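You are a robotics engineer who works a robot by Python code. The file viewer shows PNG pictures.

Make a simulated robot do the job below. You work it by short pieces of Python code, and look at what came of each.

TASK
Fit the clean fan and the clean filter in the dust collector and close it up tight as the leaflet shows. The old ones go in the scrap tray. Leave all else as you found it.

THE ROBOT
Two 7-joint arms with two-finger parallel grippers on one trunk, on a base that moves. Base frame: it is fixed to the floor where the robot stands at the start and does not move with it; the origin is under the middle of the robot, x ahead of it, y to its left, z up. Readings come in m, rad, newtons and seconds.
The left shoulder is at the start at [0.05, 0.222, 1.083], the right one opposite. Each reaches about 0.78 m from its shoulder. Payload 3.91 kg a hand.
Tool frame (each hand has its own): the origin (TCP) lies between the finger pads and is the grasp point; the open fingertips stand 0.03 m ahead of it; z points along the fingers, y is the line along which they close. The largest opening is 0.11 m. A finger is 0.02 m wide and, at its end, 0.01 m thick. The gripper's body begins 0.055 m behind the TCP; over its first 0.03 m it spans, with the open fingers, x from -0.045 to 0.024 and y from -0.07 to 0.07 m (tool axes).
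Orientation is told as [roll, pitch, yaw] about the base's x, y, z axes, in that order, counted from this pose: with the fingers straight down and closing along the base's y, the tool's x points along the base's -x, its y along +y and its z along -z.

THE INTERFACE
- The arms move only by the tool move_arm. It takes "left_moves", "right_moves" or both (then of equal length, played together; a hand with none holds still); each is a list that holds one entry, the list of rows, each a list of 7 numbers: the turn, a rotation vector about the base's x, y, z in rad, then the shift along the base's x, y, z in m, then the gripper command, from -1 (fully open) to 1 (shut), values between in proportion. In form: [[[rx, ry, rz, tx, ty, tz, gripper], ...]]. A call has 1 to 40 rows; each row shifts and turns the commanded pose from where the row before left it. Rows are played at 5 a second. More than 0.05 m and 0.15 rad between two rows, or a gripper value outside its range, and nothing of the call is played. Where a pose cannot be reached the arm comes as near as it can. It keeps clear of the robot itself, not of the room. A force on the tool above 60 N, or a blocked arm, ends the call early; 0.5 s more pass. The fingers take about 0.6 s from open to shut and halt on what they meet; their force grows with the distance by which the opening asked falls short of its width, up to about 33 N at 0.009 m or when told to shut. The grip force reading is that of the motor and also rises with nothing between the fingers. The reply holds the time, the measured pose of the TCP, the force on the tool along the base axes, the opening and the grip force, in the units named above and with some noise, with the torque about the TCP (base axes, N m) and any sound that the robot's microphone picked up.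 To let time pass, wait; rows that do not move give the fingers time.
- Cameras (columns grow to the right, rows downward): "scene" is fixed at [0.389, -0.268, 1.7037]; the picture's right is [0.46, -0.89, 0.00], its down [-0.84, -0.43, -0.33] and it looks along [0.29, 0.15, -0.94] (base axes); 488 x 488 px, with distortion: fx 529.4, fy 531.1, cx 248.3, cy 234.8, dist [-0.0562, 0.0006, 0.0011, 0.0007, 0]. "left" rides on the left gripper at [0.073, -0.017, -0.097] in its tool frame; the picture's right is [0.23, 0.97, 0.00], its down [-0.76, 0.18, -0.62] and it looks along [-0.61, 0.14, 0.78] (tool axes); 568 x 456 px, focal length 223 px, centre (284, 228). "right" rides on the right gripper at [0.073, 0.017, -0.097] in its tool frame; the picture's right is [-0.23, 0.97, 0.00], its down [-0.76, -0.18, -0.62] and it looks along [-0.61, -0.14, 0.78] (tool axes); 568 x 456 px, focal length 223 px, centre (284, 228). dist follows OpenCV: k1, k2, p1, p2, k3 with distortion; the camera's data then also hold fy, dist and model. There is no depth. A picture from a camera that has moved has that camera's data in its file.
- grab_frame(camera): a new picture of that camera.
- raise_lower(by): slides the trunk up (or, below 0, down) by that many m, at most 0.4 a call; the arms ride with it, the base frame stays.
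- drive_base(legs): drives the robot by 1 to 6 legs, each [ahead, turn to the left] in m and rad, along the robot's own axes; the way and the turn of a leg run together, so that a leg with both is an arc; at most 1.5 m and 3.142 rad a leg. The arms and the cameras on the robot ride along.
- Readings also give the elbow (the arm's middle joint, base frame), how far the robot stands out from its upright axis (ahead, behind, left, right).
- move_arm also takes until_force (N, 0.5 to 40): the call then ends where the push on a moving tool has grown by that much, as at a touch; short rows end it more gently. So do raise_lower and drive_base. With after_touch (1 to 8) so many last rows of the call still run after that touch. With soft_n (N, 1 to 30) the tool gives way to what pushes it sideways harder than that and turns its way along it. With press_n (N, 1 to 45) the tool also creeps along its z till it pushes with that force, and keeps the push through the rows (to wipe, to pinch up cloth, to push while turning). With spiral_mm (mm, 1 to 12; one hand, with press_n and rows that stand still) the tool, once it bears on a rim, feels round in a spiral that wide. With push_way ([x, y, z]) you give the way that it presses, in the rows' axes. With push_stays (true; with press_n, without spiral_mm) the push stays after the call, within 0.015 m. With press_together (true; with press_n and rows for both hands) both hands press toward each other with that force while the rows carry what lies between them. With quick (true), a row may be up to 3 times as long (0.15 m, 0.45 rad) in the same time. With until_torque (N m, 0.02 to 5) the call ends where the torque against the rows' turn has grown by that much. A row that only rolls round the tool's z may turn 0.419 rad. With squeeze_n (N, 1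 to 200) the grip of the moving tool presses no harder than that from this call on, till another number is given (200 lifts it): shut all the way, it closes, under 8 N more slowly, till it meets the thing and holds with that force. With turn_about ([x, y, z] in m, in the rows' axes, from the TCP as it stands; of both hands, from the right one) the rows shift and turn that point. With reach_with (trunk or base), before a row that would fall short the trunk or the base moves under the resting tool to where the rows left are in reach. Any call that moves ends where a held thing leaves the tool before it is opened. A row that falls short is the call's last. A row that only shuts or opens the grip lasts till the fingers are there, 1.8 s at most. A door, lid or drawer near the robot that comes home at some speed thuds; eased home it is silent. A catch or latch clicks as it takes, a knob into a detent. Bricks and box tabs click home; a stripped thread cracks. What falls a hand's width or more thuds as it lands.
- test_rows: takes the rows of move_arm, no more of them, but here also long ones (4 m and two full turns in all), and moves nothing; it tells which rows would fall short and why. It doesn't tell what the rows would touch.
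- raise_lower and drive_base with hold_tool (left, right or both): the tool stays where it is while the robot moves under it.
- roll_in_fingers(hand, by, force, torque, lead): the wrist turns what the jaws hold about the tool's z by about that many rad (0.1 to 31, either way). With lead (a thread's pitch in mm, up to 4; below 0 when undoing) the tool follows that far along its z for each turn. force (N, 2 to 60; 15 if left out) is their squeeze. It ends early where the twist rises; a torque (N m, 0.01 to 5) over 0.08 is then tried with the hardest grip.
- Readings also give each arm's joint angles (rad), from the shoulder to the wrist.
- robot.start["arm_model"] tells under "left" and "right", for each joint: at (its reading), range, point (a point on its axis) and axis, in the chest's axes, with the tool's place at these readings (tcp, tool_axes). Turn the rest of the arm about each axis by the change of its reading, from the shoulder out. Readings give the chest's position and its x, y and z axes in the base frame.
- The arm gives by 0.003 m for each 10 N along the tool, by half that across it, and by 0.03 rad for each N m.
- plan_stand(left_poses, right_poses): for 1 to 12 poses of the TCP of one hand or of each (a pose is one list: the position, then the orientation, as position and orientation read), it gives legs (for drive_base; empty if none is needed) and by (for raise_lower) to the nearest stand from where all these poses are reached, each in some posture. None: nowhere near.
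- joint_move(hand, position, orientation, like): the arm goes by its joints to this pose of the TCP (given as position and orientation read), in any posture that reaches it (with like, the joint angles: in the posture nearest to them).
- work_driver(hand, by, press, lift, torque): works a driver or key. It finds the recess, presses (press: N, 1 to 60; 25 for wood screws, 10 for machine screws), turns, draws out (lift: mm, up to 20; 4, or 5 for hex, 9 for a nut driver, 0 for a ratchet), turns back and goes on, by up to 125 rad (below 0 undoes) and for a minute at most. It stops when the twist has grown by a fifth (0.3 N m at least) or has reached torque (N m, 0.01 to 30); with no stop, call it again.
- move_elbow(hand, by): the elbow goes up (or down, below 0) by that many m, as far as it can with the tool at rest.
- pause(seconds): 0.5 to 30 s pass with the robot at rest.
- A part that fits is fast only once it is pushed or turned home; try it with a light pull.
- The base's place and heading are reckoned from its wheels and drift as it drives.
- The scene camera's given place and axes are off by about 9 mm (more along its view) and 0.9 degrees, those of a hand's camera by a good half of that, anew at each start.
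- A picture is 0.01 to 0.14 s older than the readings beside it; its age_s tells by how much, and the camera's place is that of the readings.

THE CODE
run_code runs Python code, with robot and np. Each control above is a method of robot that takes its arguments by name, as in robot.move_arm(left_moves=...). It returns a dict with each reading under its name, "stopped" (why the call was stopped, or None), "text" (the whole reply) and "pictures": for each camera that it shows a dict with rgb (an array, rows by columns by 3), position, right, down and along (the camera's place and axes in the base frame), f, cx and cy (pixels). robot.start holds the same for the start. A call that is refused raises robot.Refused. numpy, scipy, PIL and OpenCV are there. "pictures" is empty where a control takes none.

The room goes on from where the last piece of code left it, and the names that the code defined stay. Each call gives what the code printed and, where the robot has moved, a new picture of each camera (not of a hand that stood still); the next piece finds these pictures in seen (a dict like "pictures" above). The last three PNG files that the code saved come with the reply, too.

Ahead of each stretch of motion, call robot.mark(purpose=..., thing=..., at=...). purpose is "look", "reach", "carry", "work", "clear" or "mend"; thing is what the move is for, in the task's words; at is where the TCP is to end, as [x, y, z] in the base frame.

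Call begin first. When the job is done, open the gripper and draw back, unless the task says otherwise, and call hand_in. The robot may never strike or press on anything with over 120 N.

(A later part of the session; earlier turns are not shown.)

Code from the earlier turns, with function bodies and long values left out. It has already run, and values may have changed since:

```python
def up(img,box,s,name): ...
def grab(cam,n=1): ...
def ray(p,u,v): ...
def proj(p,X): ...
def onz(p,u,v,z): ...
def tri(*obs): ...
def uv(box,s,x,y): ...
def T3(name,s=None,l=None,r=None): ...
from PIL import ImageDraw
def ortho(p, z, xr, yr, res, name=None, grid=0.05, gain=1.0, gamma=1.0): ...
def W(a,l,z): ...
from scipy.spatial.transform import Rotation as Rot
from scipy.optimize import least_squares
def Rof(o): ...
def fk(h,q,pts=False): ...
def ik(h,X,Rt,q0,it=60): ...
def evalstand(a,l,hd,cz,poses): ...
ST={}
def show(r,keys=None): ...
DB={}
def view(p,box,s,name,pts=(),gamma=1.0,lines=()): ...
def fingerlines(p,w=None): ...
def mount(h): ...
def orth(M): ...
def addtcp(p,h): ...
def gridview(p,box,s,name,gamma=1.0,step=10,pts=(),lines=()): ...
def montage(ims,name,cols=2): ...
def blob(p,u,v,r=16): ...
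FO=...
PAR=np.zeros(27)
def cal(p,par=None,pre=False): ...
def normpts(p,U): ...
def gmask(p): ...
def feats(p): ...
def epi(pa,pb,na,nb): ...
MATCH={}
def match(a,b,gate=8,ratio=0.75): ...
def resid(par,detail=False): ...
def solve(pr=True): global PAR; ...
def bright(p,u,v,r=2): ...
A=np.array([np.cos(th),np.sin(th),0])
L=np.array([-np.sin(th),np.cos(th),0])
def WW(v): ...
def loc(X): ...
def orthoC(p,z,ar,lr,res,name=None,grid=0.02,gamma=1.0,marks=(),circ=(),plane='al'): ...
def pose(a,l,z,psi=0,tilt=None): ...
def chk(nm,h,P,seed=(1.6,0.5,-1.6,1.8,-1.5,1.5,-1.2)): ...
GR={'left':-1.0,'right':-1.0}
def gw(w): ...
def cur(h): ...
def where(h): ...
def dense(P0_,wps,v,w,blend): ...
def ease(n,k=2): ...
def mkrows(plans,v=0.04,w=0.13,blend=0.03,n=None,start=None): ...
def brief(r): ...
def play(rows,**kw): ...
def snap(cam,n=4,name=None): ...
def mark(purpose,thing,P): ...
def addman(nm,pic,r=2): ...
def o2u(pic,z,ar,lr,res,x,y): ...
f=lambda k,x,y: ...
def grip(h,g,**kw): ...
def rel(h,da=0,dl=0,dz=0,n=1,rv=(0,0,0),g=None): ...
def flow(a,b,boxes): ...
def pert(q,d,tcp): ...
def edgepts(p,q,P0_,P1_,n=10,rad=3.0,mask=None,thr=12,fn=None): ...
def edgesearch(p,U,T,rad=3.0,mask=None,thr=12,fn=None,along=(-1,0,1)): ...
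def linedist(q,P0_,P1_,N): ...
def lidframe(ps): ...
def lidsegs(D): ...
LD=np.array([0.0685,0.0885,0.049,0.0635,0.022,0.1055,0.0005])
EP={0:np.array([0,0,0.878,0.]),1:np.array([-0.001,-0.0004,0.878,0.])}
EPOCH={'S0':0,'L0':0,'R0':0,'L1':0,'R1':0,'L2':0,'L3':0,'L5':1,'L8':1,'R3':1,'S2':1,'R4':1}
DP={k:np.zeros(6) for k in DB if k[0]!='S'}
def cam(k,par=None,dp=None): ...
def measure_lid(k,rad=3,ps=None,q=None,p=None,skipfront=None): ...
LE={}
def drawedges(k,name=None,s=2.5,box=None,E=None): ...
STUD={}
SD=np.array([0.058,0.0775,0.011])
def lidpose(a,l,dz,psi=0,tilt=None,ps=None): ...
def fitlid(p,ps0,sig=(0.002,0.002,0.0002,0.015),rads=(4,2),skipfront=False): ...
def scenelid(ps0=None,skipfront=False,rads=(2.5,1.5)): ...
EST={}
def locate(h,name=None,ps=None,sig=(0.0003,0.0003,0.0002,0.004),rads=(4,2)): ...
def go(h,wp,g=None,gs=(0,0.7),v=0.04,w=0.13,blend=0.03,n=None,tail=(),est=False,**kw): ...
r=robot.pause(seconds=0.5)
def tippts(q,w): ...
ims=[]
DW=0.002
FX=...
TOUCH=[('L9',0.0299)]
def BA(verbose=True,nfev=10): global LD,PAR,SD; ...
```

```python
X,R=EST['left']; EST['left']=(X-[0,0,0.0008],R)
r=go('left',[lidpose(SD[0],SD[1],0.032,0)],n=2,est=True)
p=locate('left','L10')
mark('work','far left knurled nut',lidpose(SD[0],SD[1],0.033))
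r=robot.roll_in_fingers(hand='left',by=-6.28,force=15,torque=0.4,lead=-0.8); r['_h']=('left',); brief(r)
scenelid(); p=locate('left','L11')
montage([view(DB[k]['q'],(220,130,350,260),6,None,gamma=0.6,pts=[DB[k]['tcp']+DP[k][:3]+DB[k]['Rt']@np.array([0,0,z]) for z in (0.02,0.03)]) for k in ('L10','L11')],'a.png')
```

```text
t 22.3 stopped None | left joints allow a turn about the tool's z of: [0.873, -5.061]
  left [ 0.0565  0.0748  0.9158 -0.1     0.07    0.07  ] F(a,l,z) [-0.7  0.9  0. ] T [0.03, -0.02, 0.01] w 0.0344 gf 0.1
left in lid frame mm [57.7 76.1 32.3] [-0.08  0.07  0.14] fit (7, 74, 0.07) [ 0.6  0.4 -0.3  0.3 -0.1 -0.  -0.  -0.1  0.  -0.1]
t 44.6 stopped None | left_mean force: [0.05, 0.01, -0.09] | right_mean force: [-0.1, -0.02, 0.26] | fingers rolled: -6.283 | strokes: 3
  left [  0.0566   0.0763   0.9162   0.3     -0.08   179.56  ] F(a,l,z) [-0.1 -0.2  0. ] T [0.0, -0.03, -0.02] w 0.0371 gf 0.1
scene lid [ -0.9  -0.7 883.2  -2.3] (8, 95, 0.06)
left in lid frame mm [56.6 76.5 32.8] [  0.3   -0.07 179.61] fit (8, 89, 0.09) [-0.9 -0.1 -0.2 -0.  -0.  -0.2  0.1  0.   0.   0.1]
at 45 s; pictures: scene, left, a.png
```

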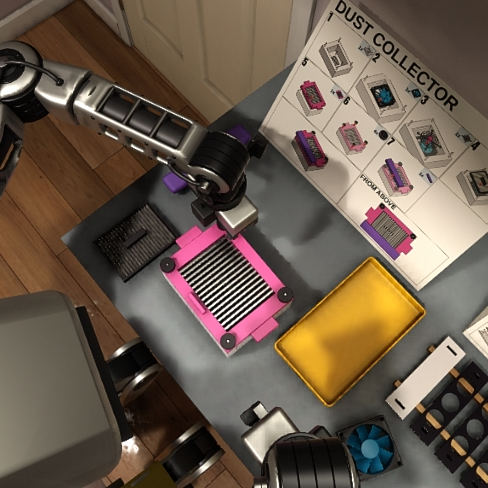

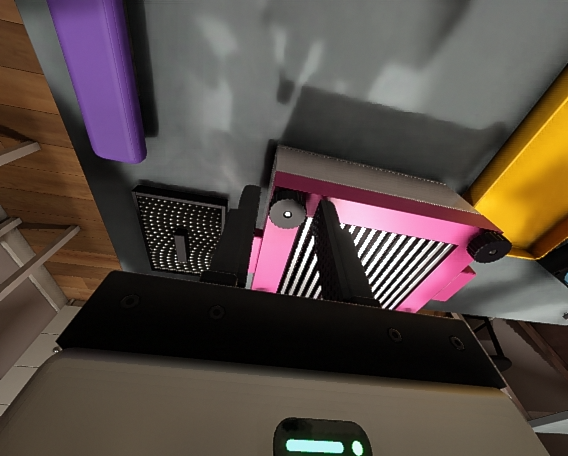

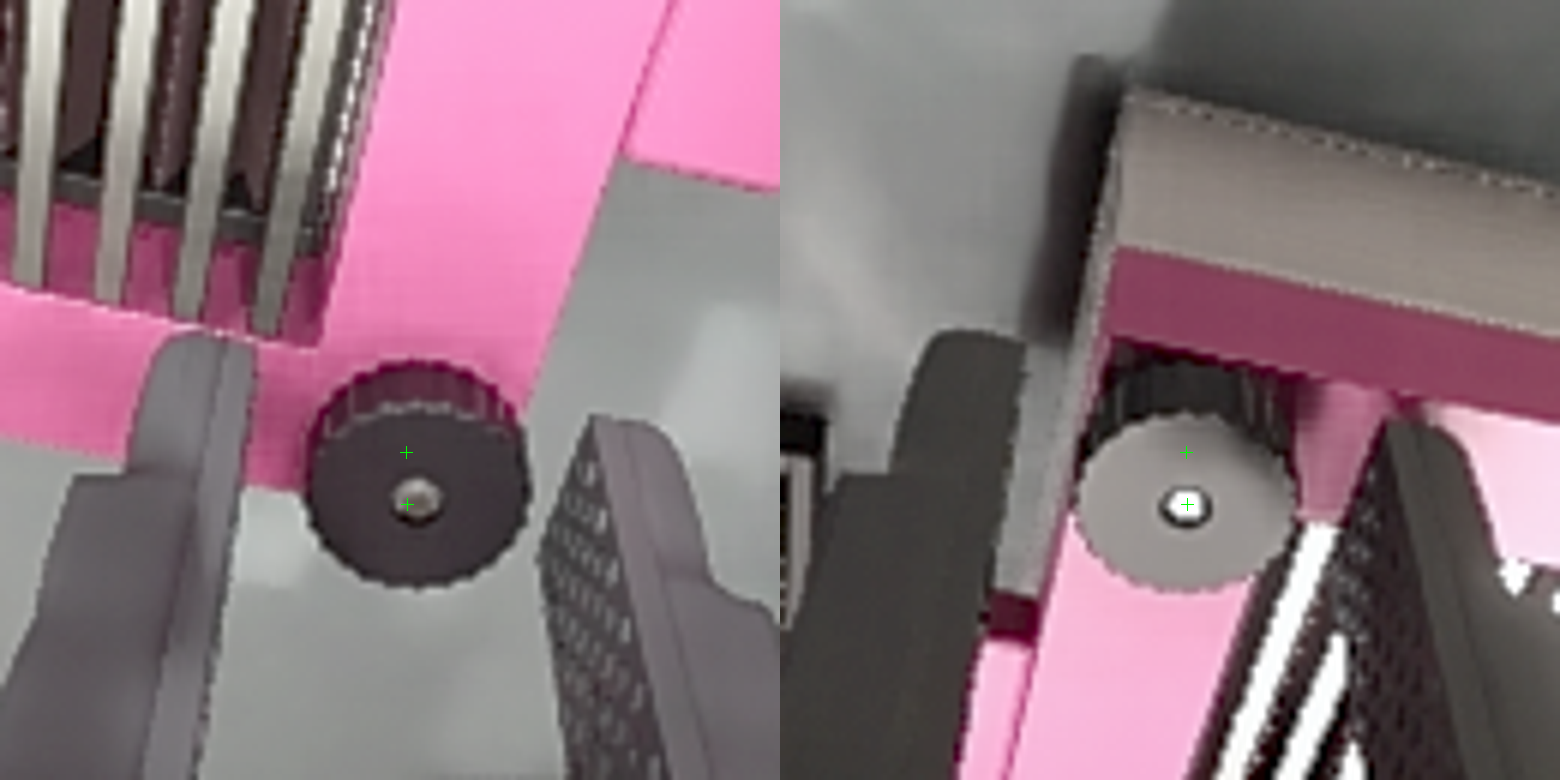

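```python
for k in ('L10','L11'): EPOCH[k]=1; LE[k]=measure_lid(k,2)
BA(False); LID=EP[1].copy()
def circpts(p,q,c,R,ang,rad=2.0,thr=5,mask=None):
    X=c+R*np.stack([np.cos(ang),np.sin(ang),0*ang],1); U=proj(q,X); T=proj(q,X+1e-4*np.stack([-np.sin(ang),np.cos(ang),0*ang],1))-U; T/=np.linalg.norm(T,axis=1,keepdims=True)
    return edgesearch(p,U,T,rad,mask,thr,fn=lambda im:255*(im.mean(2)/255)**0.6)
def planeD(q,U,z):
    N=normpts(q,U)@np.array([q['right'],q['down'],q['along']]); return q['position']+N*((z-q['position'][2])/N[:,2])[:,None]
def nutfit(p,q,c,Rn=0.0118,free='zr',span=100,rads=(3,1.5),draw=None,mask=None):
    c=np.array(c,float)
    for rad in rads:
        az=np.arctan2(*(c-q['position'])[[1,0]]); U=circpts(p,q,c,Rn,az+np.radians(np.linspace(-span,span,50)),rad,mask=mask)
        def un(x):
            cc=c.copy(); r=Rn; x=list(x)
            if 'x' in free: cc[0]+=x.pop(0); cc[1]+=x.pop(0)
            if 'z' in free: cc[2]+=x.pop(0)
            if 'r' in free: r+=x.pop(0)
            return cc,r
        def res(x):
            cc,r=un(x); return np.linalg.norm((planeD(q,U,cc[2])-cc)[:,:2],axis=1)-r
        s=least_squares(res,np.zeros(len(free)+('x' in free)),loss='soft_l1',f_scale=0.0002,x_scale=0.001); c,Rn=un(s.x)
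    if draw is not None:
        u=proj(q,c).round().astype(int); box=(max(u[0]-45,0),max(u[1]-45,0),u[0]+45,u[1]+45); an=np.linspace(0,2*np.pi,50)
        im=view(q,box,6,None,gamma=0.6,pts=[c],lines=[c+Rn*np.stack([np.cos(an),np.sin(an),0*an],1)]); d=ImageDraw.Draw(im)
        for u in U: x,y=(u[0]-box[0]+0.5)*6-0.5,(u[1]-box[1]+0.5)*6-0.5; d.ellipse([x-1.5,y-1.5,x+1.5,y+1.5],fill=(255,255,0))
        draw.append(im)
    return c,Rn,len(U),float(np.std(s.fun))
D=[]
for k in ('L8','L9','L10','L11'):
    q=cam(k); c,Rn,n,sd=nutfit(DB[k],q,lidframe(LID)((SD[0],SD[1],0.0125)),draw=D); print(k,'top above lid',round((c[2]-LID[2])*1000,2),'R',round(Rn*1000,2),n,sd,'tcp',(loc(DB[k]['tcp']+DP[k][:3])-np.r_[LID[:3]]).round(4))
montage(D,'a.png')
```

```text
left [ 5.5 -3.3  1.9  3.  -4.7 -2.6] +- [0.2 0.2 0.4 0.8 1.4 1.1]
right [  3.5  -0.2   2.    0.3 -16.9 -11.6] +- [0.2 0.1 0.4 0.8 1.5 1.1]
scene [ -8.3   3.7  -2.2 -18.9  -2.2 -15.2] +- [1.3 1.1 1.6 1.2 1.6 1.3]
geo [  9.6  23.1  46.1  25.3 -64.3  29.8] +- [0.1 0.3 0.2 0.1 0.4 0.4]
lid [ 67.8  87.8  48.9  63.5  21.2 105.2   0.2] +- [0.2 0.2 0.1 0.1 0.1 0.2 0.2]
stud [56.9 76.8 12.2] +- [0.2 0.2 0.2]
ep [ -0.1  -0.7 883.1   2.7  -0.9  -0.6 883.2  -0.8] +- [0.3 0.3 0.5 1.5 0.3 0.3 0.5 1.3]
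L8 top above lid 12.23 R 11.9 50 9.019635931600219e-05 tcp [0.0561 0.0759 0.0508]
L9 top above lid 12.31 R 11.84 50 0.00011432262853793282 tcp [0.0604 0.0779 0.03  ]
L10 top above lid 12.23 R 11.87 50 0.00010381009301885463 tcp [0.0578 0.076  0.0323]
L11 top above lid 12.52 R 12.45 43 0.00026620700225319136 tcp [0.0568 0.0764 0.0328]
at 45 s; pictures: a.png
```

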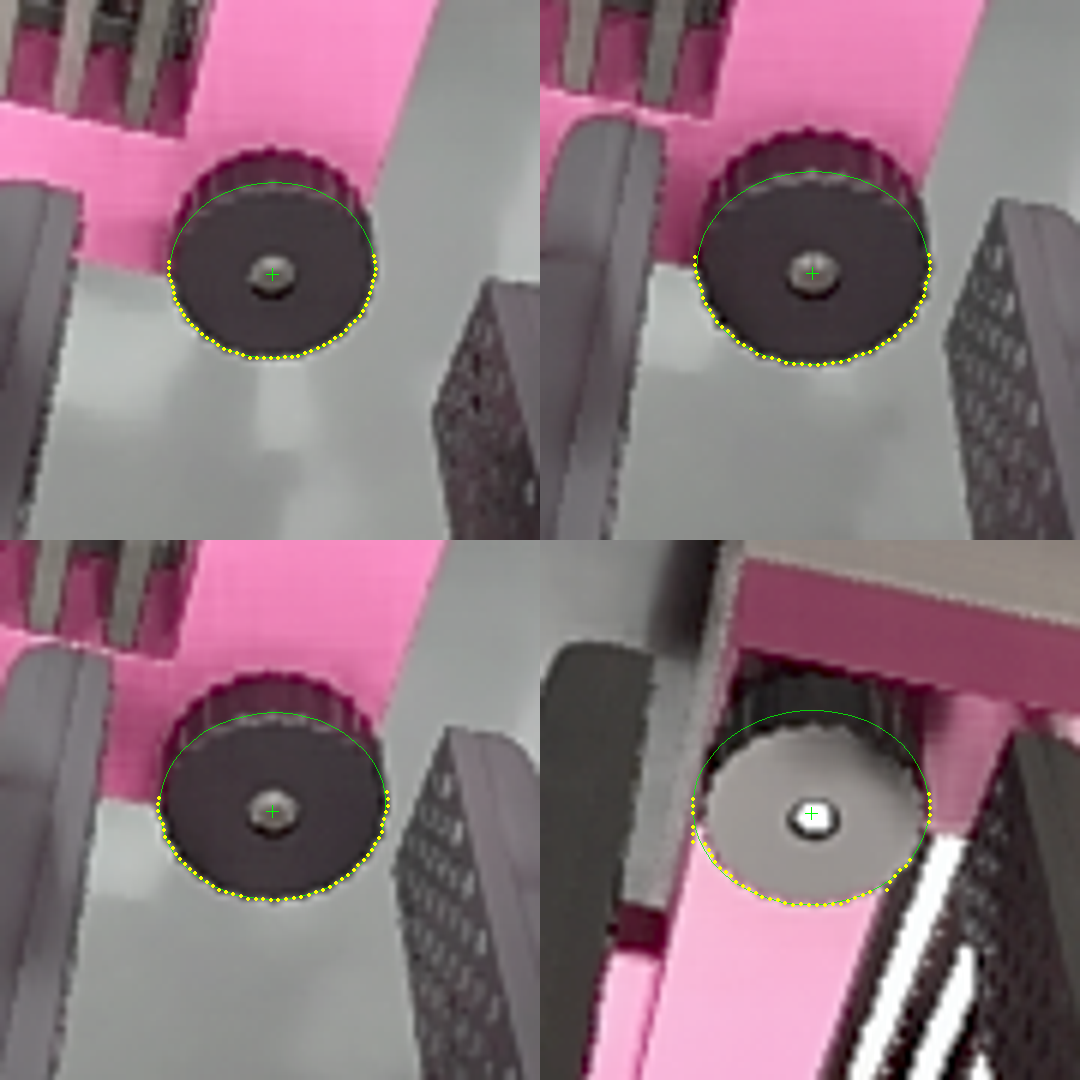

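```python
r=robot.roll_in_fingers(hand='left',by=-31,force=15,lead=-0.8); r['_h']=('left',); brief(r)
scenelid(); p=locate('left','L12')
view(p['q'],(220,130,350,260),6,'a.png',gamma=0.6,pts=[lidframe(LID)((SD[0],SD[1],z)) for z in (0,0.0122,0.02)])
```

```text
t 112.3 stopped it has come off its thread and is still held | fingers rolled: -17.279 | strokes: 7 | stopped: it has come off its thread and is still held
  left [  0.0554   0.0775   0.9237   0.34     0.33   -90.17  ] F(a,l,z) [ 0.6  0.1 -0.3] T [-0.04, -0.03, 0.0] w 0.0233 gf 12.5
scene lid [ -0.9  -0.7 883.2  -3.3] (6, 92, 0.05)
left in lid frame mm [56.3 77.1 40.3] [  0.36   0.34 -90.33] fit (7, 81, 0.18) [-0.4 -0.6 -0.2  0.1 -0.3 -0.6  0.   0.1  0.   2.9]
at 112 s; pictures: scene, left, a.png
```

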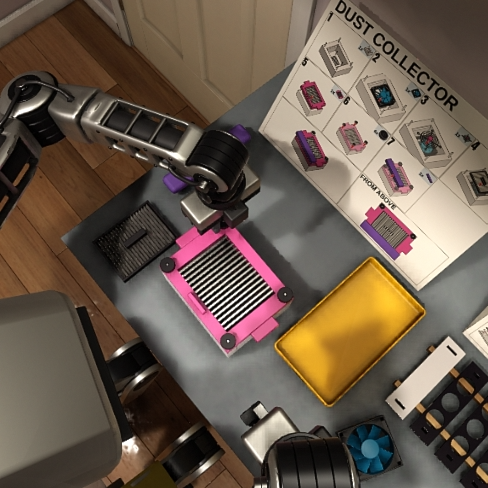

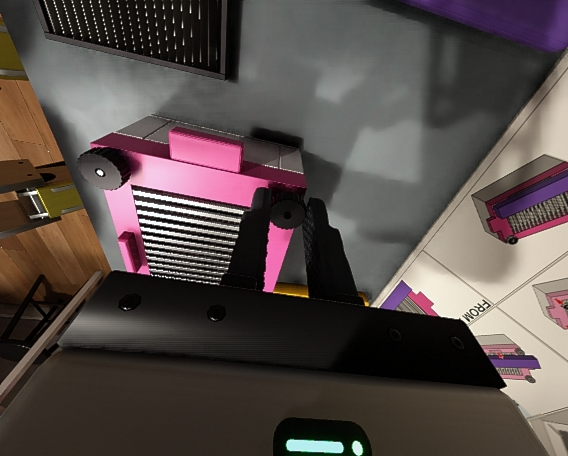

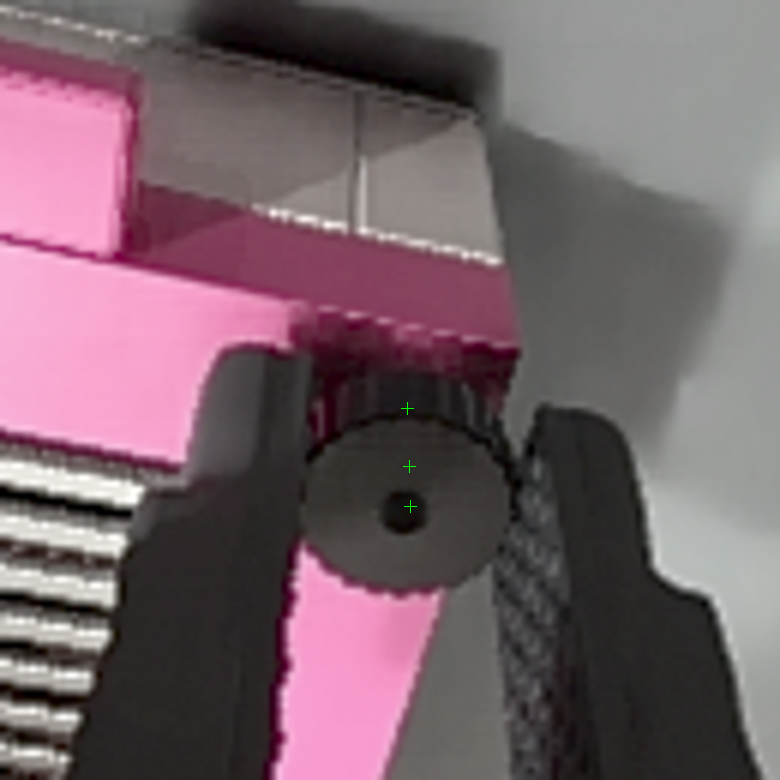

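```python
CMD={}; VAR={}
def setcmd(h,P,var=(1,1,1,1)): CMD[h]=(np.array(P[0],float),np.array(P[1],float)); VAR[h]=np.array(var,float)
def fuse(h,P,r=1.5):
    X,R=CMD[h]; K=VAR[h]/(VAR[h]+r); e=P[0]-X; er=Rot.from_matrix(P[1]@R.T).as_rotvec()
    CMD[h]=(X+K[:3]*e,Rot.from_rotvec(K[3]*er).as_matrix()@R); VAR[h]=VAR[h]*(1-K); return e
def play(rows,**kw):
    r=robot.move_arm(**{h+'_moves':[x] for h,x in rows.items()},**kw)
    for h,x in rows.items():
        X,R=CMD[h]; moved=False
        for w in x:
            X=X+np.array(w[3:6]); R=Rot.from_rotvec(w[:3]).as_matrix()@R; moved|=any(abs(a)>1e-6 for a in w[:6])
        CMD[h]=(X,R); GR[h]=x[-1][6]
        if r['stopped'] or any(k in kw for k in ('press_n','soft_n')):
            d=np.abs(np.sum(np.array(x)[:,3:6],0))*1000; VAR[h]+=np.r_[np.where(d>3,100,0.3)[:2],100,0.5]
            if 'spiral_mm' in kw or 'soft_n' in kw: VAR[h]+=100
        if moved or r['stopped'] or 'press_n' in kw:
            VAR[h]+=0.05; e=fuse(h,cur(h),2.0); print('  ',h,'reading-cmd mm',(np.r_[e@A,e@L,e[2]]*1000).round(1))
    r['_h']=tuple(rows); brief(r); return r
def go(h,wp,g=None,gs=(0,0.7),v=0.04,w=0.13,blend=0.03,n=None,tail=(),**kw):
    pl={'wp':wp,'gs':gs}
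    if g is not None: pl['g']=g
    rows=mkrows({h:pl},v,w,blend,n,start=CMD); rows[h]+=list(tail); return play(rows,**kw)
def go2(plans,v=0.04,w=0.13,blend=0.03,n=None,**kw): return play(mkrows(plans,v,w,blend,n,start=CMD),**kw)
def fix(h,name=None,r=0.8,**kw):
    p=locate(h,name,**kw); e=fuse(h,EST[h],r); print('   vision-cmd mm',(np.r_[e@A,e@L,e[2]]*1000).round(1)); return p
def upz(h,dz): return (CMD[h][0]+[0,0,dz],CMD[h][1])
setcmd('left',EST['left'],(0.5,0.5,0.8,1)); setcmd('right',cur('right'),(1,1,1,1))
ZT=0.8004
NUT={'FL':(0.075,0.155),'NL':(0.025,0.155)}
mark('carry','far left knurled nut',pose(*NUT['FL'],ZT+0.032,-90))
r=go('left',[upz('left',0.035),pose(*NUT['FL'],0.945,-90),pose(*NUT['FL'],ZT+0.042,-90)],blend=0.018,v=0.035)
r=go('left',[pose(*NUT['FL'],ZT+0.0315,-90)],v=0.004,until_force=3)
```

```text
left reading-cmd mm [1.6 1.3 0.5]
t 114.4 stopped None | left joints allow a turn about the tool's z of: [5.411, -0.524]
  left [  0.0766   0.1563   0.8429   0.02    -0.     -89.7   ] F(a,l,z) [ 0.5 -0.1 -0.3] T [-0.04, 0.01, 0.03] w 0.034 gf 0.1
   left reading-cmd mm [ 2.2 -0.1  1.7]
t 115.8 stopped None | left joints allow a turn about the tool's z of: [5.411, -0.524]
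  left [  0.0772   0.1549   0.8336   0.02    -0.12   -89.73  ] F(a,l,z) [ 0.4 -0.2 -0.2] T [0.03, 0.01, -0.02] w 0.034 gf 0.0
at 116 s; pictures: scene, left
```

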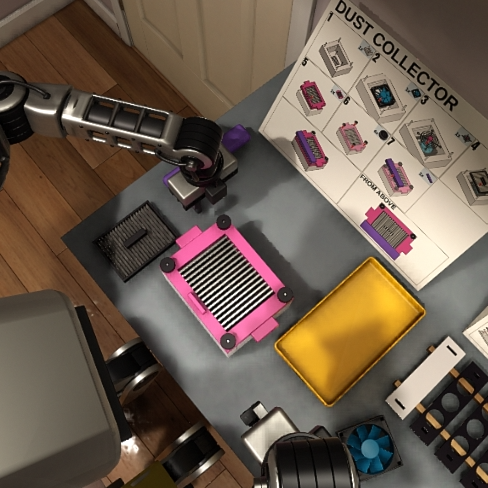

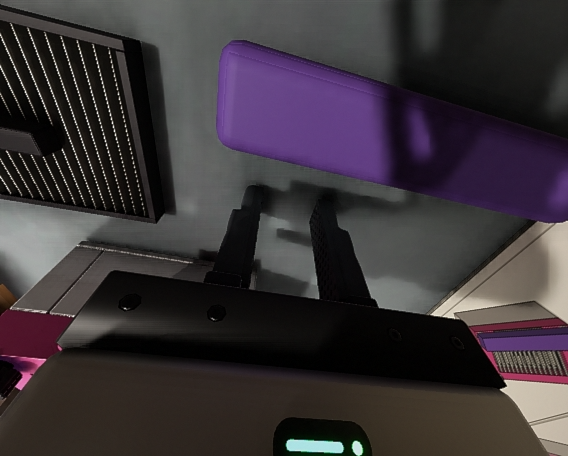

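```python
mark('mend','far left knurled nut',lidpose(SD[0],SD[1],0.035,-90))
r=go('left',[pose(*NUT['FL'],0.945,-90),lidpose(SD[0],SD[1],0.062,-90),lidpose(SD[0],SD[1],0.035,-90)],g=gw(0.036),blend=0.02,v=0.035)
p=fix('left','L13'); D=[]
c,Rn,n,sd=nutfit(p,p['q'],lidframe(LID)((SD[0],SD[1],0.015)),free='z',Rn=0.01187,draw=D,span=70); print('top',c[2]-LID[2],n,sd); montage(D,'a.png',1)
```

```text
left reading-cmd mm [0.7 0.1 0.9]
t 118.0 stopped None | left joints allow a turn about the tool's z of: [5.585, -0.175]
  left [  0.0567   0.0764   0.9191  -0.07     0.14   -89.92  ] F(a,l,z) [ 0.6  0.7 -0.3] T [0.02, -0.04, 0.01] w 0.0356 gf 0.0
left in lid frame mm [56.9 77.3 35.7] [ -0.05   0.17 -90.09] fit (7, 74, 0.2) [-0.6  0.7 -0.2  0.3 -0.6 -1.1  0.1 -0.   0.   2.6]
   vision-cmd mm [-0.1  0.4  0.5]
top 0.01541446256174106 50 0.0001317329978646225
at 118 s; pictures: scene, left, a.png
```

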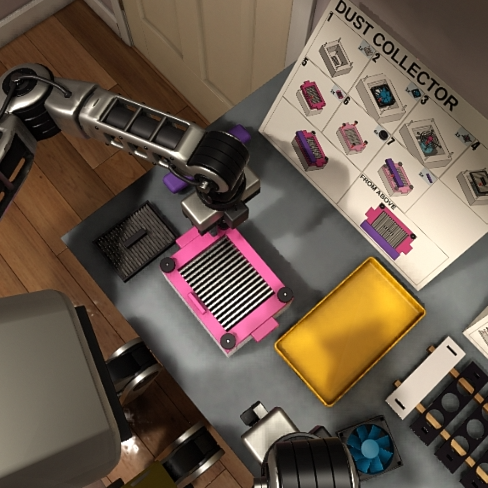

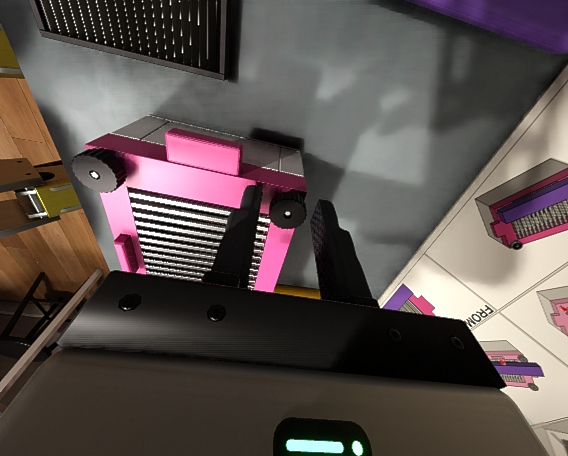

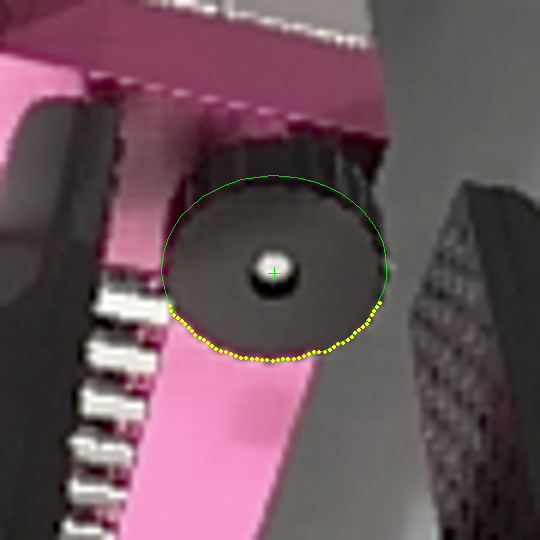

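```python
r=grip('left',1.0,squeeze_n=15)
r=go('left',[upz('left',0.02)],v=0.008,until_force=5)
p=locate('left','L14'); view(p['q'],(220,130,350,260),6,'a.png',gamma=0.6)
```

```text
t 119.1 stopped None | left_mean force: [0.08, -0.03, 0.02] | right_mean force: [-0.05, -0.07, -0.01] | left joints allow a turn about the tool's z of: [5.585, -0.175]
  left [  0.057    0.0766   0.919   -0.05     0.12   -89.9   ] F(a,l,z) [0.1 0.  0.4] T [0.0, 0.02, 0.0] w 0.0233 gf 12.5
   left reading-cmd mm [  0.8  -0.  -19. ]
t 120.1 stopped stopped in row 3 (left hand): the force on the tool changed by as much as was asked; the commanded pose now lies on the row's line, as far along as the tool got | left joints allow a turn about the tool's z of: [5.585, -0.175] | stopped in row 3 (left hand): the force on the tool changed by as much as was asked; the commanded pose now lies on the row's line, as far along as the tool got
  left [  0.0569   0.0764   0.9196  -0.02     0.11   -89.89  ] F(a,l,z) [-0.4 -0.2 -0.2] T [0.0, -0.02, 0.03] w 0.0233 gf 12.5
left in lid frame mm [57.4 77.2 36. ] [ -0.02   0.12 -90.16] fit (7, 77, 0.15) [-0.4  0.6 -0.3  0.  -0.1 -1.4  0.1 -0.   0.   4.1]
at 120 s; pictures: scene, left, a.png
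```

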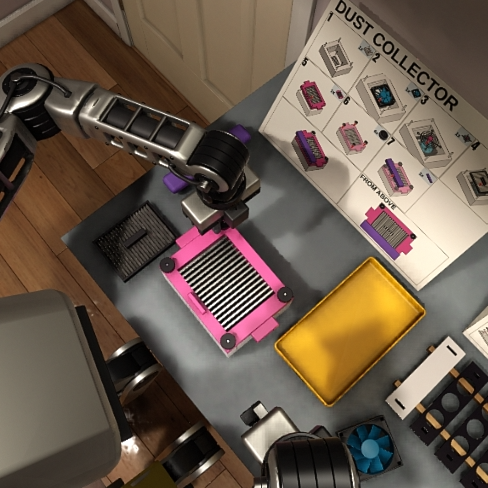

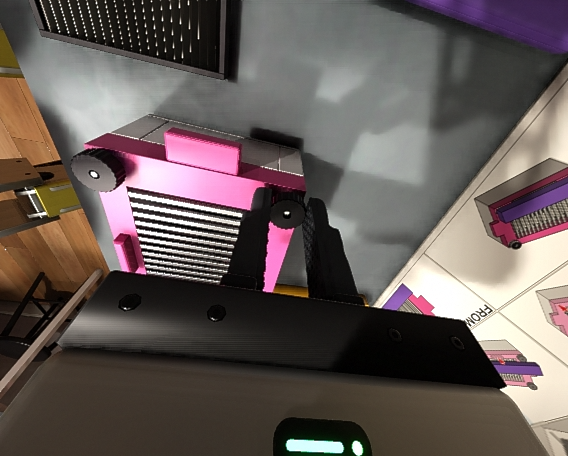

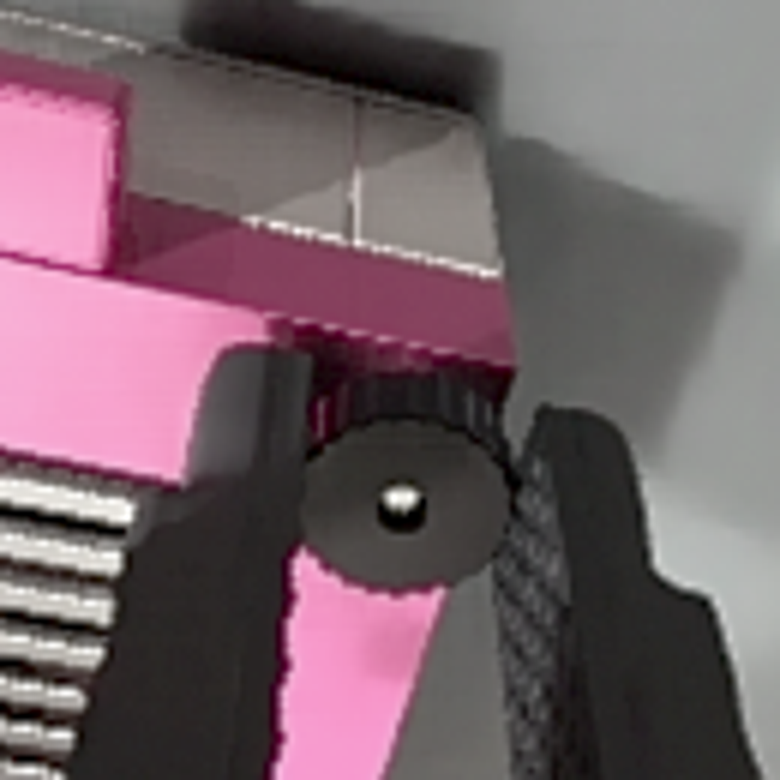

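```python
def roll(h,by,lead,**kw):
    r=robot.roll_in_fingers(hand=h,by=by,lead=lead,**kw); r['_h']=(h,); brief(r)
    held=r[h+'_gripper_force']>4
    GR[h]=1.0 if held else gw(r[h+'_width'])
    X,R=cur(h); CMD[h]=(CMD[h][0].copy(),R); VAR[h]=np.r_[VAR[h][:2]+0.3,100,1.0]; fuse(h,(X,R),1.5)
    return r
r=roll('left',-6.28,-0.8,force=15)
LID=scenelid()*np.array([1,1,1,0])+np.array([0,0,0,LID[3]]); p=fix('left','L14'); view(p['q'],(220,130,350,260),6,'a.png',gamma=0.6); print(GR)
```

```text
t 135.0 stopped it has come off its thread and is still held | fingers rolled: -2.967 | strokes: 2 | stopped: it has come off its thread and is still held
  left [  0.0549   0.0754   0.9243   0.11    -0.19   -99.89  ] F(a,l,z) [ 0.5  0.4 -1.5] T [0.03, 0.01, 0.0] w 0.0233 gf 12.8
scene lid [ -1.   -0.5 883.2  -1.2] (7, 92, 0.07)
left in lid frame mm [56.4 75.3 40.3] [   0.15   -0.18 -100.08] fit (7, 63, 0.11) [ 0.1 -0.5 -0.8 -0.1 -0.6 -0.6 -0.   0.   0.   3.4]
   vision-cmd mm [-0.4 -1.3 -0.7]
{'left': 1.0, 'right': -1.0}
at 135 s; pictures: scene, left, a.png
```

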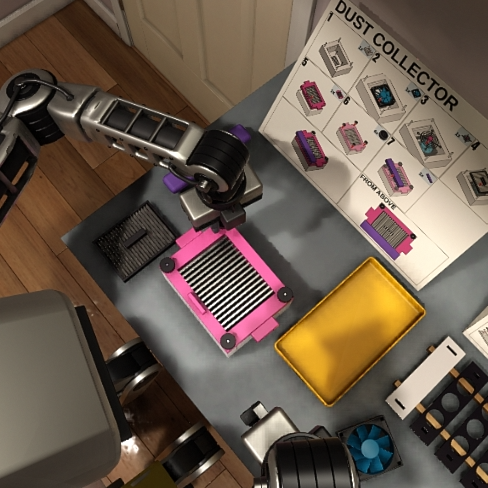

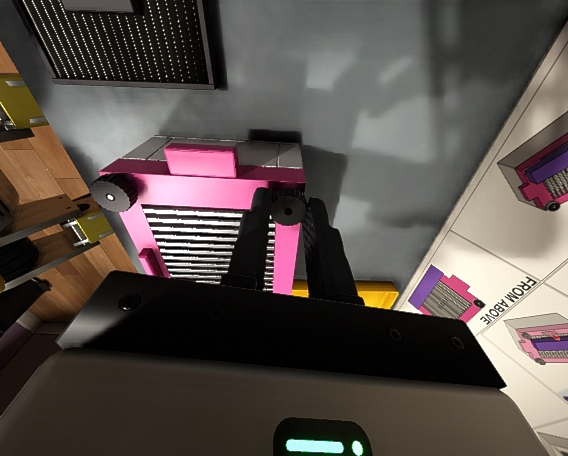

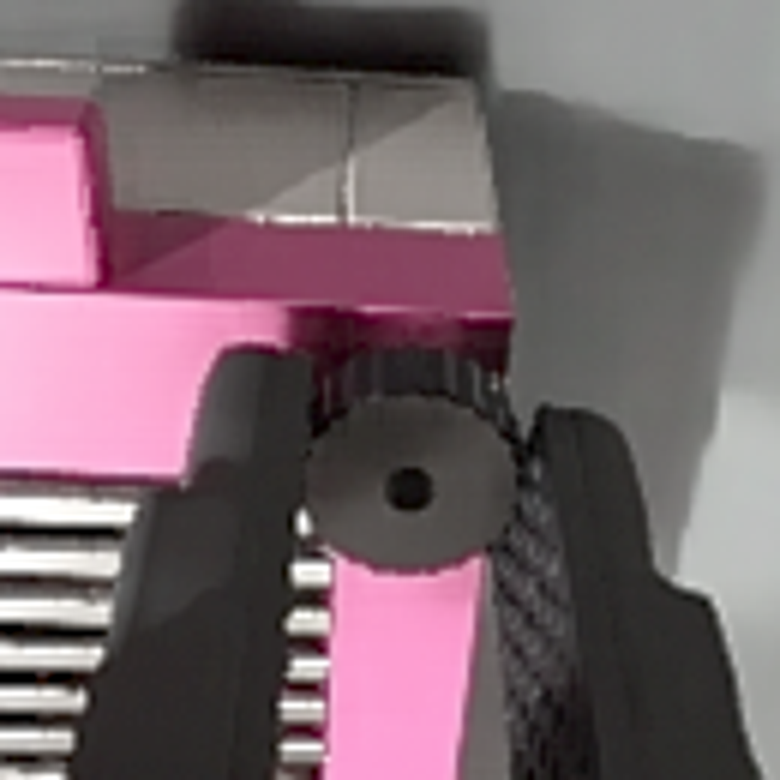

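```python
mark('carry','far left knurled nut',pose(*NUT['FL'],ZT+0.032,-90))
r=go('left',[upz('left',0.035),pose(*NUT['FL'],0.945,-90),pose(*NUT['FL'],ZT+0.042,-90)],blend=0.018,v=0.035)
if r['left_gripper_force']>5:
    r=go('left',[pose(*NUT['FL'],ZT+0.029,-90)],v=0.004,until_force=2.5)
```

```text
left reading-cmd mm [1.7 1.6 1.8]
t 137.2 stopped None | left joints allow a turn about the tool's z of: [5.411, -0.524]
  left [  0.0767   0.1566   0.8442   0.01    -0.13   -89.87  ] F(a,l,z) [ 0.3  0.7 -0.8] T [-0.04, 0.01, 0.01] w 0.0233 gf 13.4
   left reading-cmd mm [-1.3  1.5  4.8]
t 138.9 stopped stopped in row 6 (left hand): the force on the tool changed by as much as was asked; the commanded pose now lies on the row's line, as far along as the tool got | left joints allow a turn about the tool's z of: [5.411, -0.524] | stopped in row 6 (left hand): the force on the tool changed by as much as was asked; the commanded pose now lies on the row's line, as far along as the tool got
  left [  0.0737   0.1565   0.8342  -0.02    -0.16   -90.03  ] F(a,l,z) [-0.9  0.1  0.3] T [0.01, -0.01, 0.02] w 0.0233 gf 12.9
at 139 s; pictures: scene, left
```

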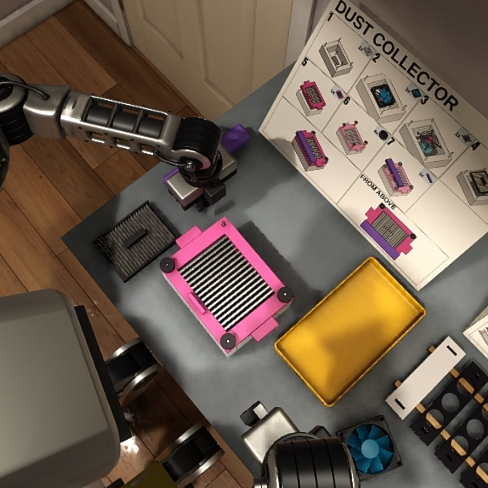

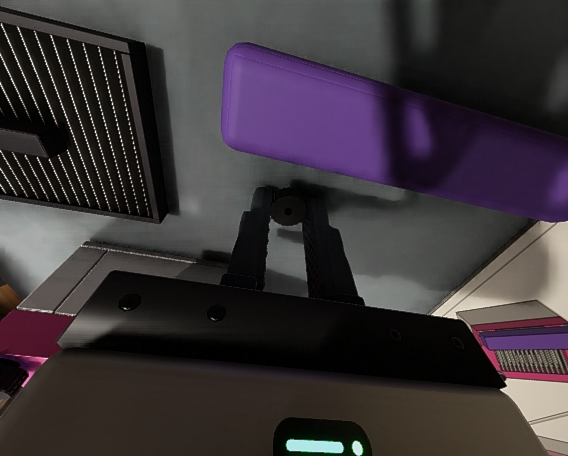

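```python
NUTDOWN={'FL':CMD['left']}
mark('clear','far left knurled nut',pose(*NUT['FL'],0.93,-90))
r=grip('left',gw(0.036)); snap('left',4,'nFL')
mark('reach','near left knurled nut',lidpose(-SD[0],SD[1],0.032,90))
r=go('left',[pose(*NUT['FL'],0.89,270),pose(0.07,0.15,0.95,240),pose(0.01,0.115,0.96,170),lidpose(-SD[0],SD[1],0.068,100),lidpose(-SD[0],SD[1],0.046,90)],blend=0.02,v=0.035,w=0.148)
p=fix('left','L15')
r=go('left',[lidpose(-SD[0],SD[1],0.0322,90)],v=0.007)
p=fix('left','L16'); view(p['q'],(220,130,350,260),6,'a.png',gamma=0.6,pts=[lidframe(LID)((-SD[0],SD[1],0.0122)),EST['left'][0]-[0,0,0.02]])
```

```text
t 139.4 stopped None | left_mean force: [0.16, 0.25, 0.09] | right_mean force: [-0.01, 0.04, 0.18] | left joints allow a turn about the tool's z of: [5.411, -0.524]
  left [  0.0736   0.1566   0.8341  -0.02    -0.15   -90.02  ] F(a,l,z) [-0.1  0.3  0.2] T [-0.04, 0.0, 0.04] w 0.0361 gf 0.1
   left reading-cmd mm [-0.1 -0.7  0.7]
t 144.8 stopped None | left joints allow a turn about the tool's z of: [2.793, -2.967]
  left [-0.058   0.0757  0.9299  0.11    0.04   90.12  ] F(a,l,z) [ 0.1 -0.6 -0.3] T [0.0, 0.04, 0.03] w 0.0361 gf 0.0
left in lid frame mm [-56.   76.   46.4] [ 0.09 -0.07 90.16] fit (7, 78, 0.13) [ 0.7 -0.6 -0.3  1.5 -1.   0.2 -0.1  0.   0.   0.3]
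   vision-cmd mm [ 0.9 -0.7  0. ]
   left reading-cmd mm [-0.1  0.8  0. ]
t 146.1 stopped None | left joints allow a turn about the tool's z of: [2.793, -2.967]
  left [-0.0579  0.0771  0.9154  0.12    0.01   90.25  ] F(a,l,z) [ 0.  -1.3  0.2] T [0.03, -0.01, -0.01] w 0.0361 gf 0.1
left in lid frame mm [-56.7  76.5  32.7] [ 0.09 -0.05 90.29] fit (7, 71, 0.08) [-0.2 -1.   0.5  0.8 -0.9 -0.2 -0.   0.1 -0.  -0.2]
   vision-cmd mm [ 0.2 -0.5  0.5]
at 146 s; pictures: scene, left, a.png
```

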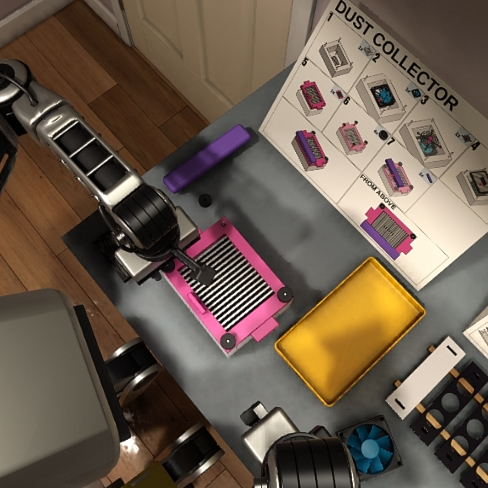

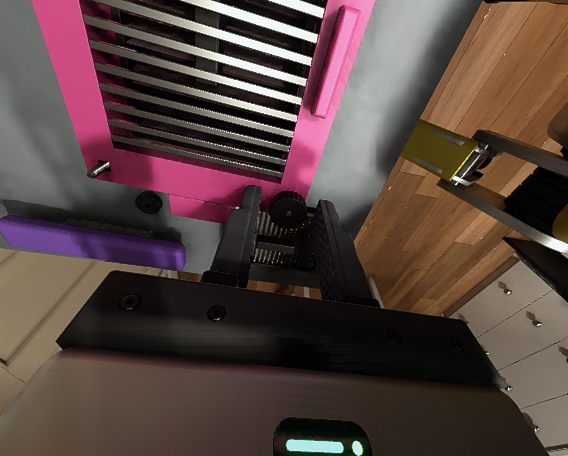

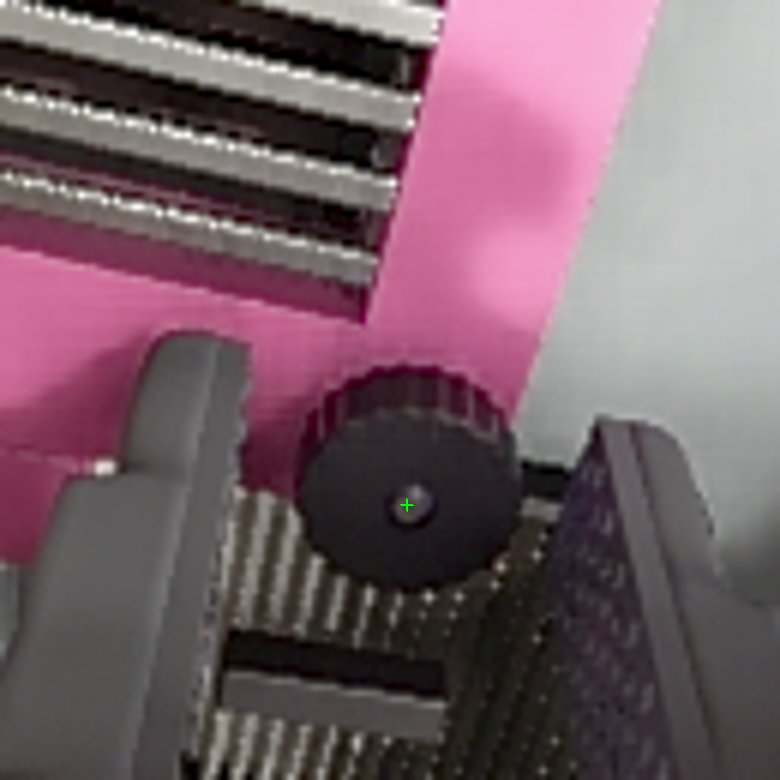

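```python
mark('work','near left knurled nut',lidpose(-SD[0],SD[1],0.04,270))
r=roll('left',-31,-0.8,force=15,torque=0.4)
scenelid(); p=fix('left','L17'); view(p['q'],(220,130,350,260),6,'a.png',gamma=0.6); print(GR)
```

```text
t 215.5 stopped None | left_mean force: [-0.31, 0.32, 0.08] | right_mean force: [0.2, 0.04, 0.09] | fingers rolled: -18.326 | strokes: 7
  left [  -0.0576    0.0757    0.9179   -0.35      0.32   -120.67  ] F(a,l,z) [-0.9  0.1 -0.5] T [0.01, 0.02, -0.01] w 0.0373 gf 0.1
scene lid [ -1.1  -0.7 883.2  -2.4] (7, 86, 0.08)
left in lid frame mm [-56.8  76.1  34.6] [  -0.33    0.26 -120.68] fit (9, 106, 0.1) [-0.2 -0.1 -0.1 -0.9  0.5 -0.3  0.   0.   0.   0.7]
   vision-cmd mm [ 0.  -0.6 -0. ]
{'left': 0.3218181818181818, 'right': -1.0}
at 216 s; pictures: scene, left, a.png
```

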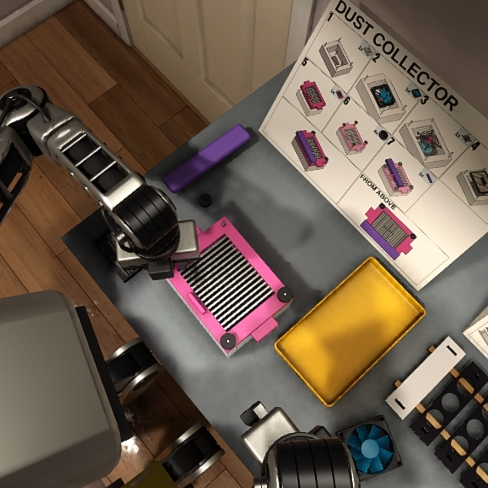

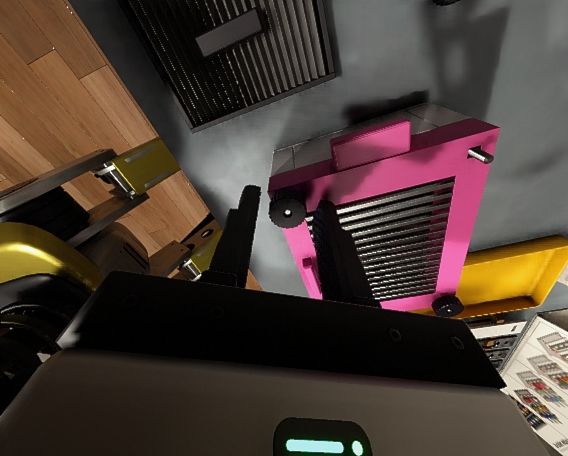

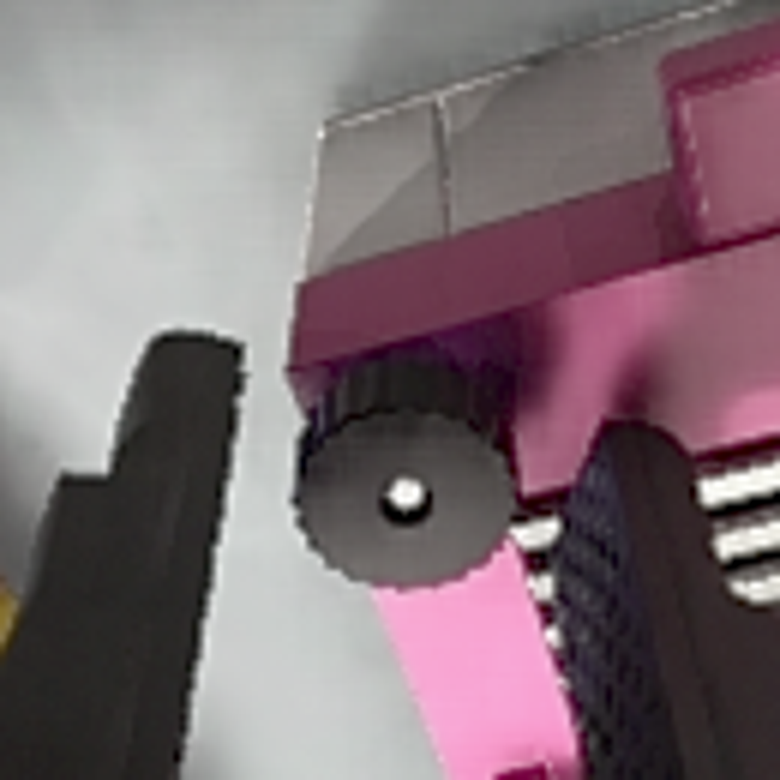

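```python
r=roll('left',-14,-0.8,force=15)
scenelid(); p=fix('left','L17'); view(p['q'],(220,130,350,260),6,'a.png',gamma=0.6); print(GR)
```

```text
t 244.7 stopped it has come off its thread and is still held | fingers rolled: -6.283 | strokes: 3 | stopped: it has come off its thread and is still held
  left [  -0.0577    0.0766    0.9225   -0.53      0.36   -120.89  ] F(a,l,z) [-0.5 -0.2  0.1] T [0.0, -0.02, 0.0] w 0.0233 gf 12.4
scene lid [ -1.1  -0.7 883.2  -1.8] (7, 85, 0.07)
left in lid frame mm [-56.4  76.2  39.5] [  -0.52    0.32 -120.99] fit (9, 102, 0.09) [-0.3 -0.9  0.2 -0.4  0.4 -0.7 -0.   0.1 -0.   1.9]
   vision-cmd mm [ 0.3 -0.5  0.3]
{'left': 1.0, 'right': -1.0}
at 245 s; pictures: scene, left, a.png
```

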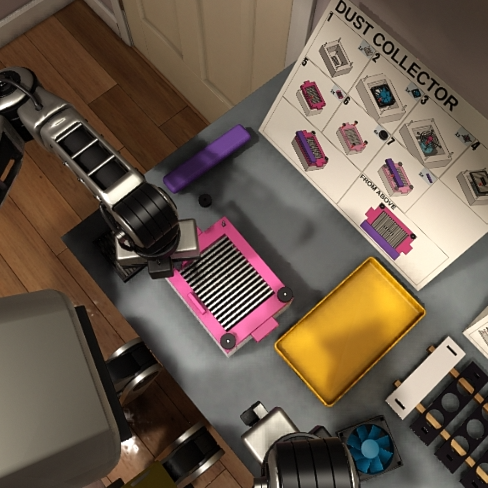

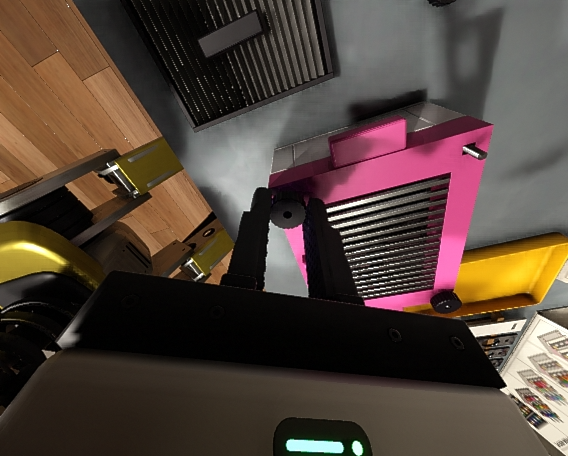

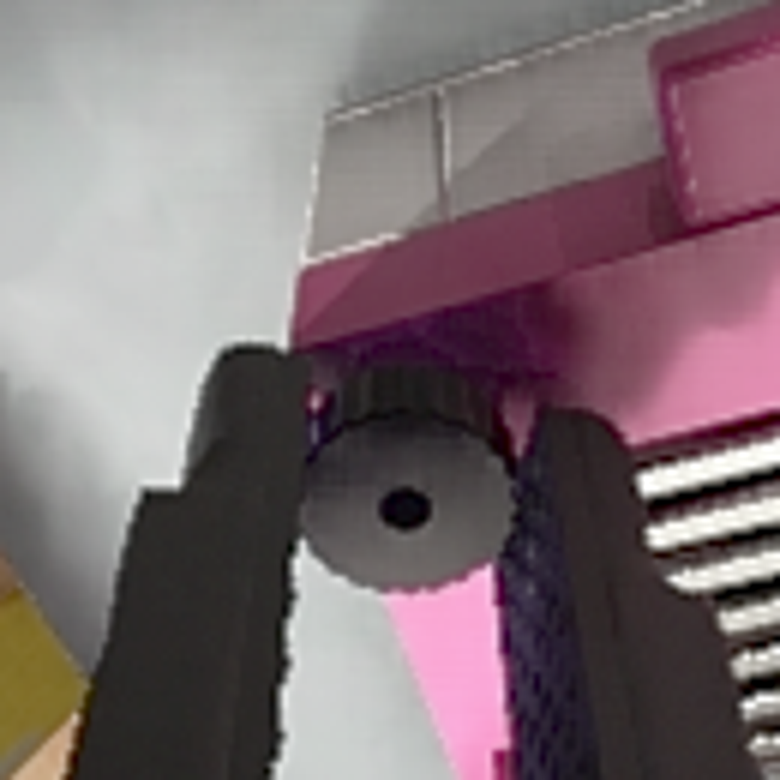

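```python
mark('carry','near left knurled nut',pose(*NUT['NL'],ZT+0.033,-90))
wp=[upz('left',0.035),pose(*NUT['NL'],0.945,-93),pose(*NUT['NL'],ZT+0.041,-93)]
print(robot.test_rows(left_moves=[mkrows({'left':{'wp':wp}},0.035,0.13,0.018,start=CMD)['left']])['text'])
r=go('left',wp,blend=0.018,v=0.035)
if r['left_gripper_force']>5:
    r=go('left',[pose(*NUT['NL'],ZT+0.029,-93)],v=0.004,until_force=2.5)
print(ST['left_joint angles'])
for t in (0,-5,-10):
    chk('earL','left',pose(0,0.1,0.895,-90,(t,0)),ST['left_joint angles']); chk('earL back','left',pose(0.158,0.12,0.835,-90,(t,0)),ST['left_joint angles']); chk('earL up','left',pose(0.0,0.1,0.95,-90,(t,0)),ST['left_joint angles'])
```

```text
every row is in reach
   left reading-cmd mm [-2.6  2.3  2.6]
t 247.1 stopped None | left joints allow a turn about the tool's z of: [5.585, -0.349]
  left [  0.0224   0.1573   0.844    0.06     0.02   -92.88  ] F(a,l,z) [ 0.9  0.1 -1. ] T [-0.02, -0.03, 0.01] w 0.0233 gf 12.4
   left reading-cmd mm [-1.1  1.   2.8]
t 248.8 stopped stopped in row 6 (left hand): the force on the tool changed by as much as was asked; the commanded pose now lies on the row's line, as far along as the tool got | left joints allow a turn about the tool's z of: [5.585, -0.349] | stopped in row 6 (left hand): the force on the tool changed by as much as was asked; the commanded pose now lies on the row's line, as far along as the tool got
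  left [  0.0239   0.156    0.8322   0.01     0.     -92.82  ] F(a,l,z) [0.3 0.9 0.4] T [0.02, 0.0, 0.02] w 0.0233 gf 12.1
[1.351, 0.92, -1.506, 1.96, -1.735, 1.518, 2.576]
earL         left  err 0.000 margin 0.16 j7 [ 1.54  0.79 -1.52  2.04 -1.58  1.6   2.84]
earL back    left  err 0.000 margin 0.51 j6 [ 1.44  0.52 -1.54  1.27 -1.67  1.5   2.33]
earL up      left  err 0.000 margin 0.16 j7 [ 1.7   0.78 -1.52  2.02 -1.43  1.66  2.84]
earL         left  err 0.000 margin 0.20 j7 [ 1.5   0.84 -1.48  2.06 -1.56  1.54  2.8 ]
earL back    left  err 0.000 margin 0.55 j6 [ 1.42  0.56 -1.51  1.28 -1.63  1.46  2.3 ]
earL up      left  err 0.000 margin 0.20 j7 [ 1.66  0.83 -1.47  2.04 -1.42  1.61  2.8 ]
earL         left  err 0.000 margin 0.25 j7 [ 1.46  0.89 -1.44  2.07 -1.54  1.48  2.76]
earL back    left  err 0.000 margin 0.59 j6 [ 1.39  0.59 -1.47  1.28 -1.58  1.42  2.25]
earL up      left  err 0.000 margin 0.24 j7 [ 1.61  0.88 -1.43  2.05 -1.4   1.55  2.77]
at 249 s; pictures: scene, left
```

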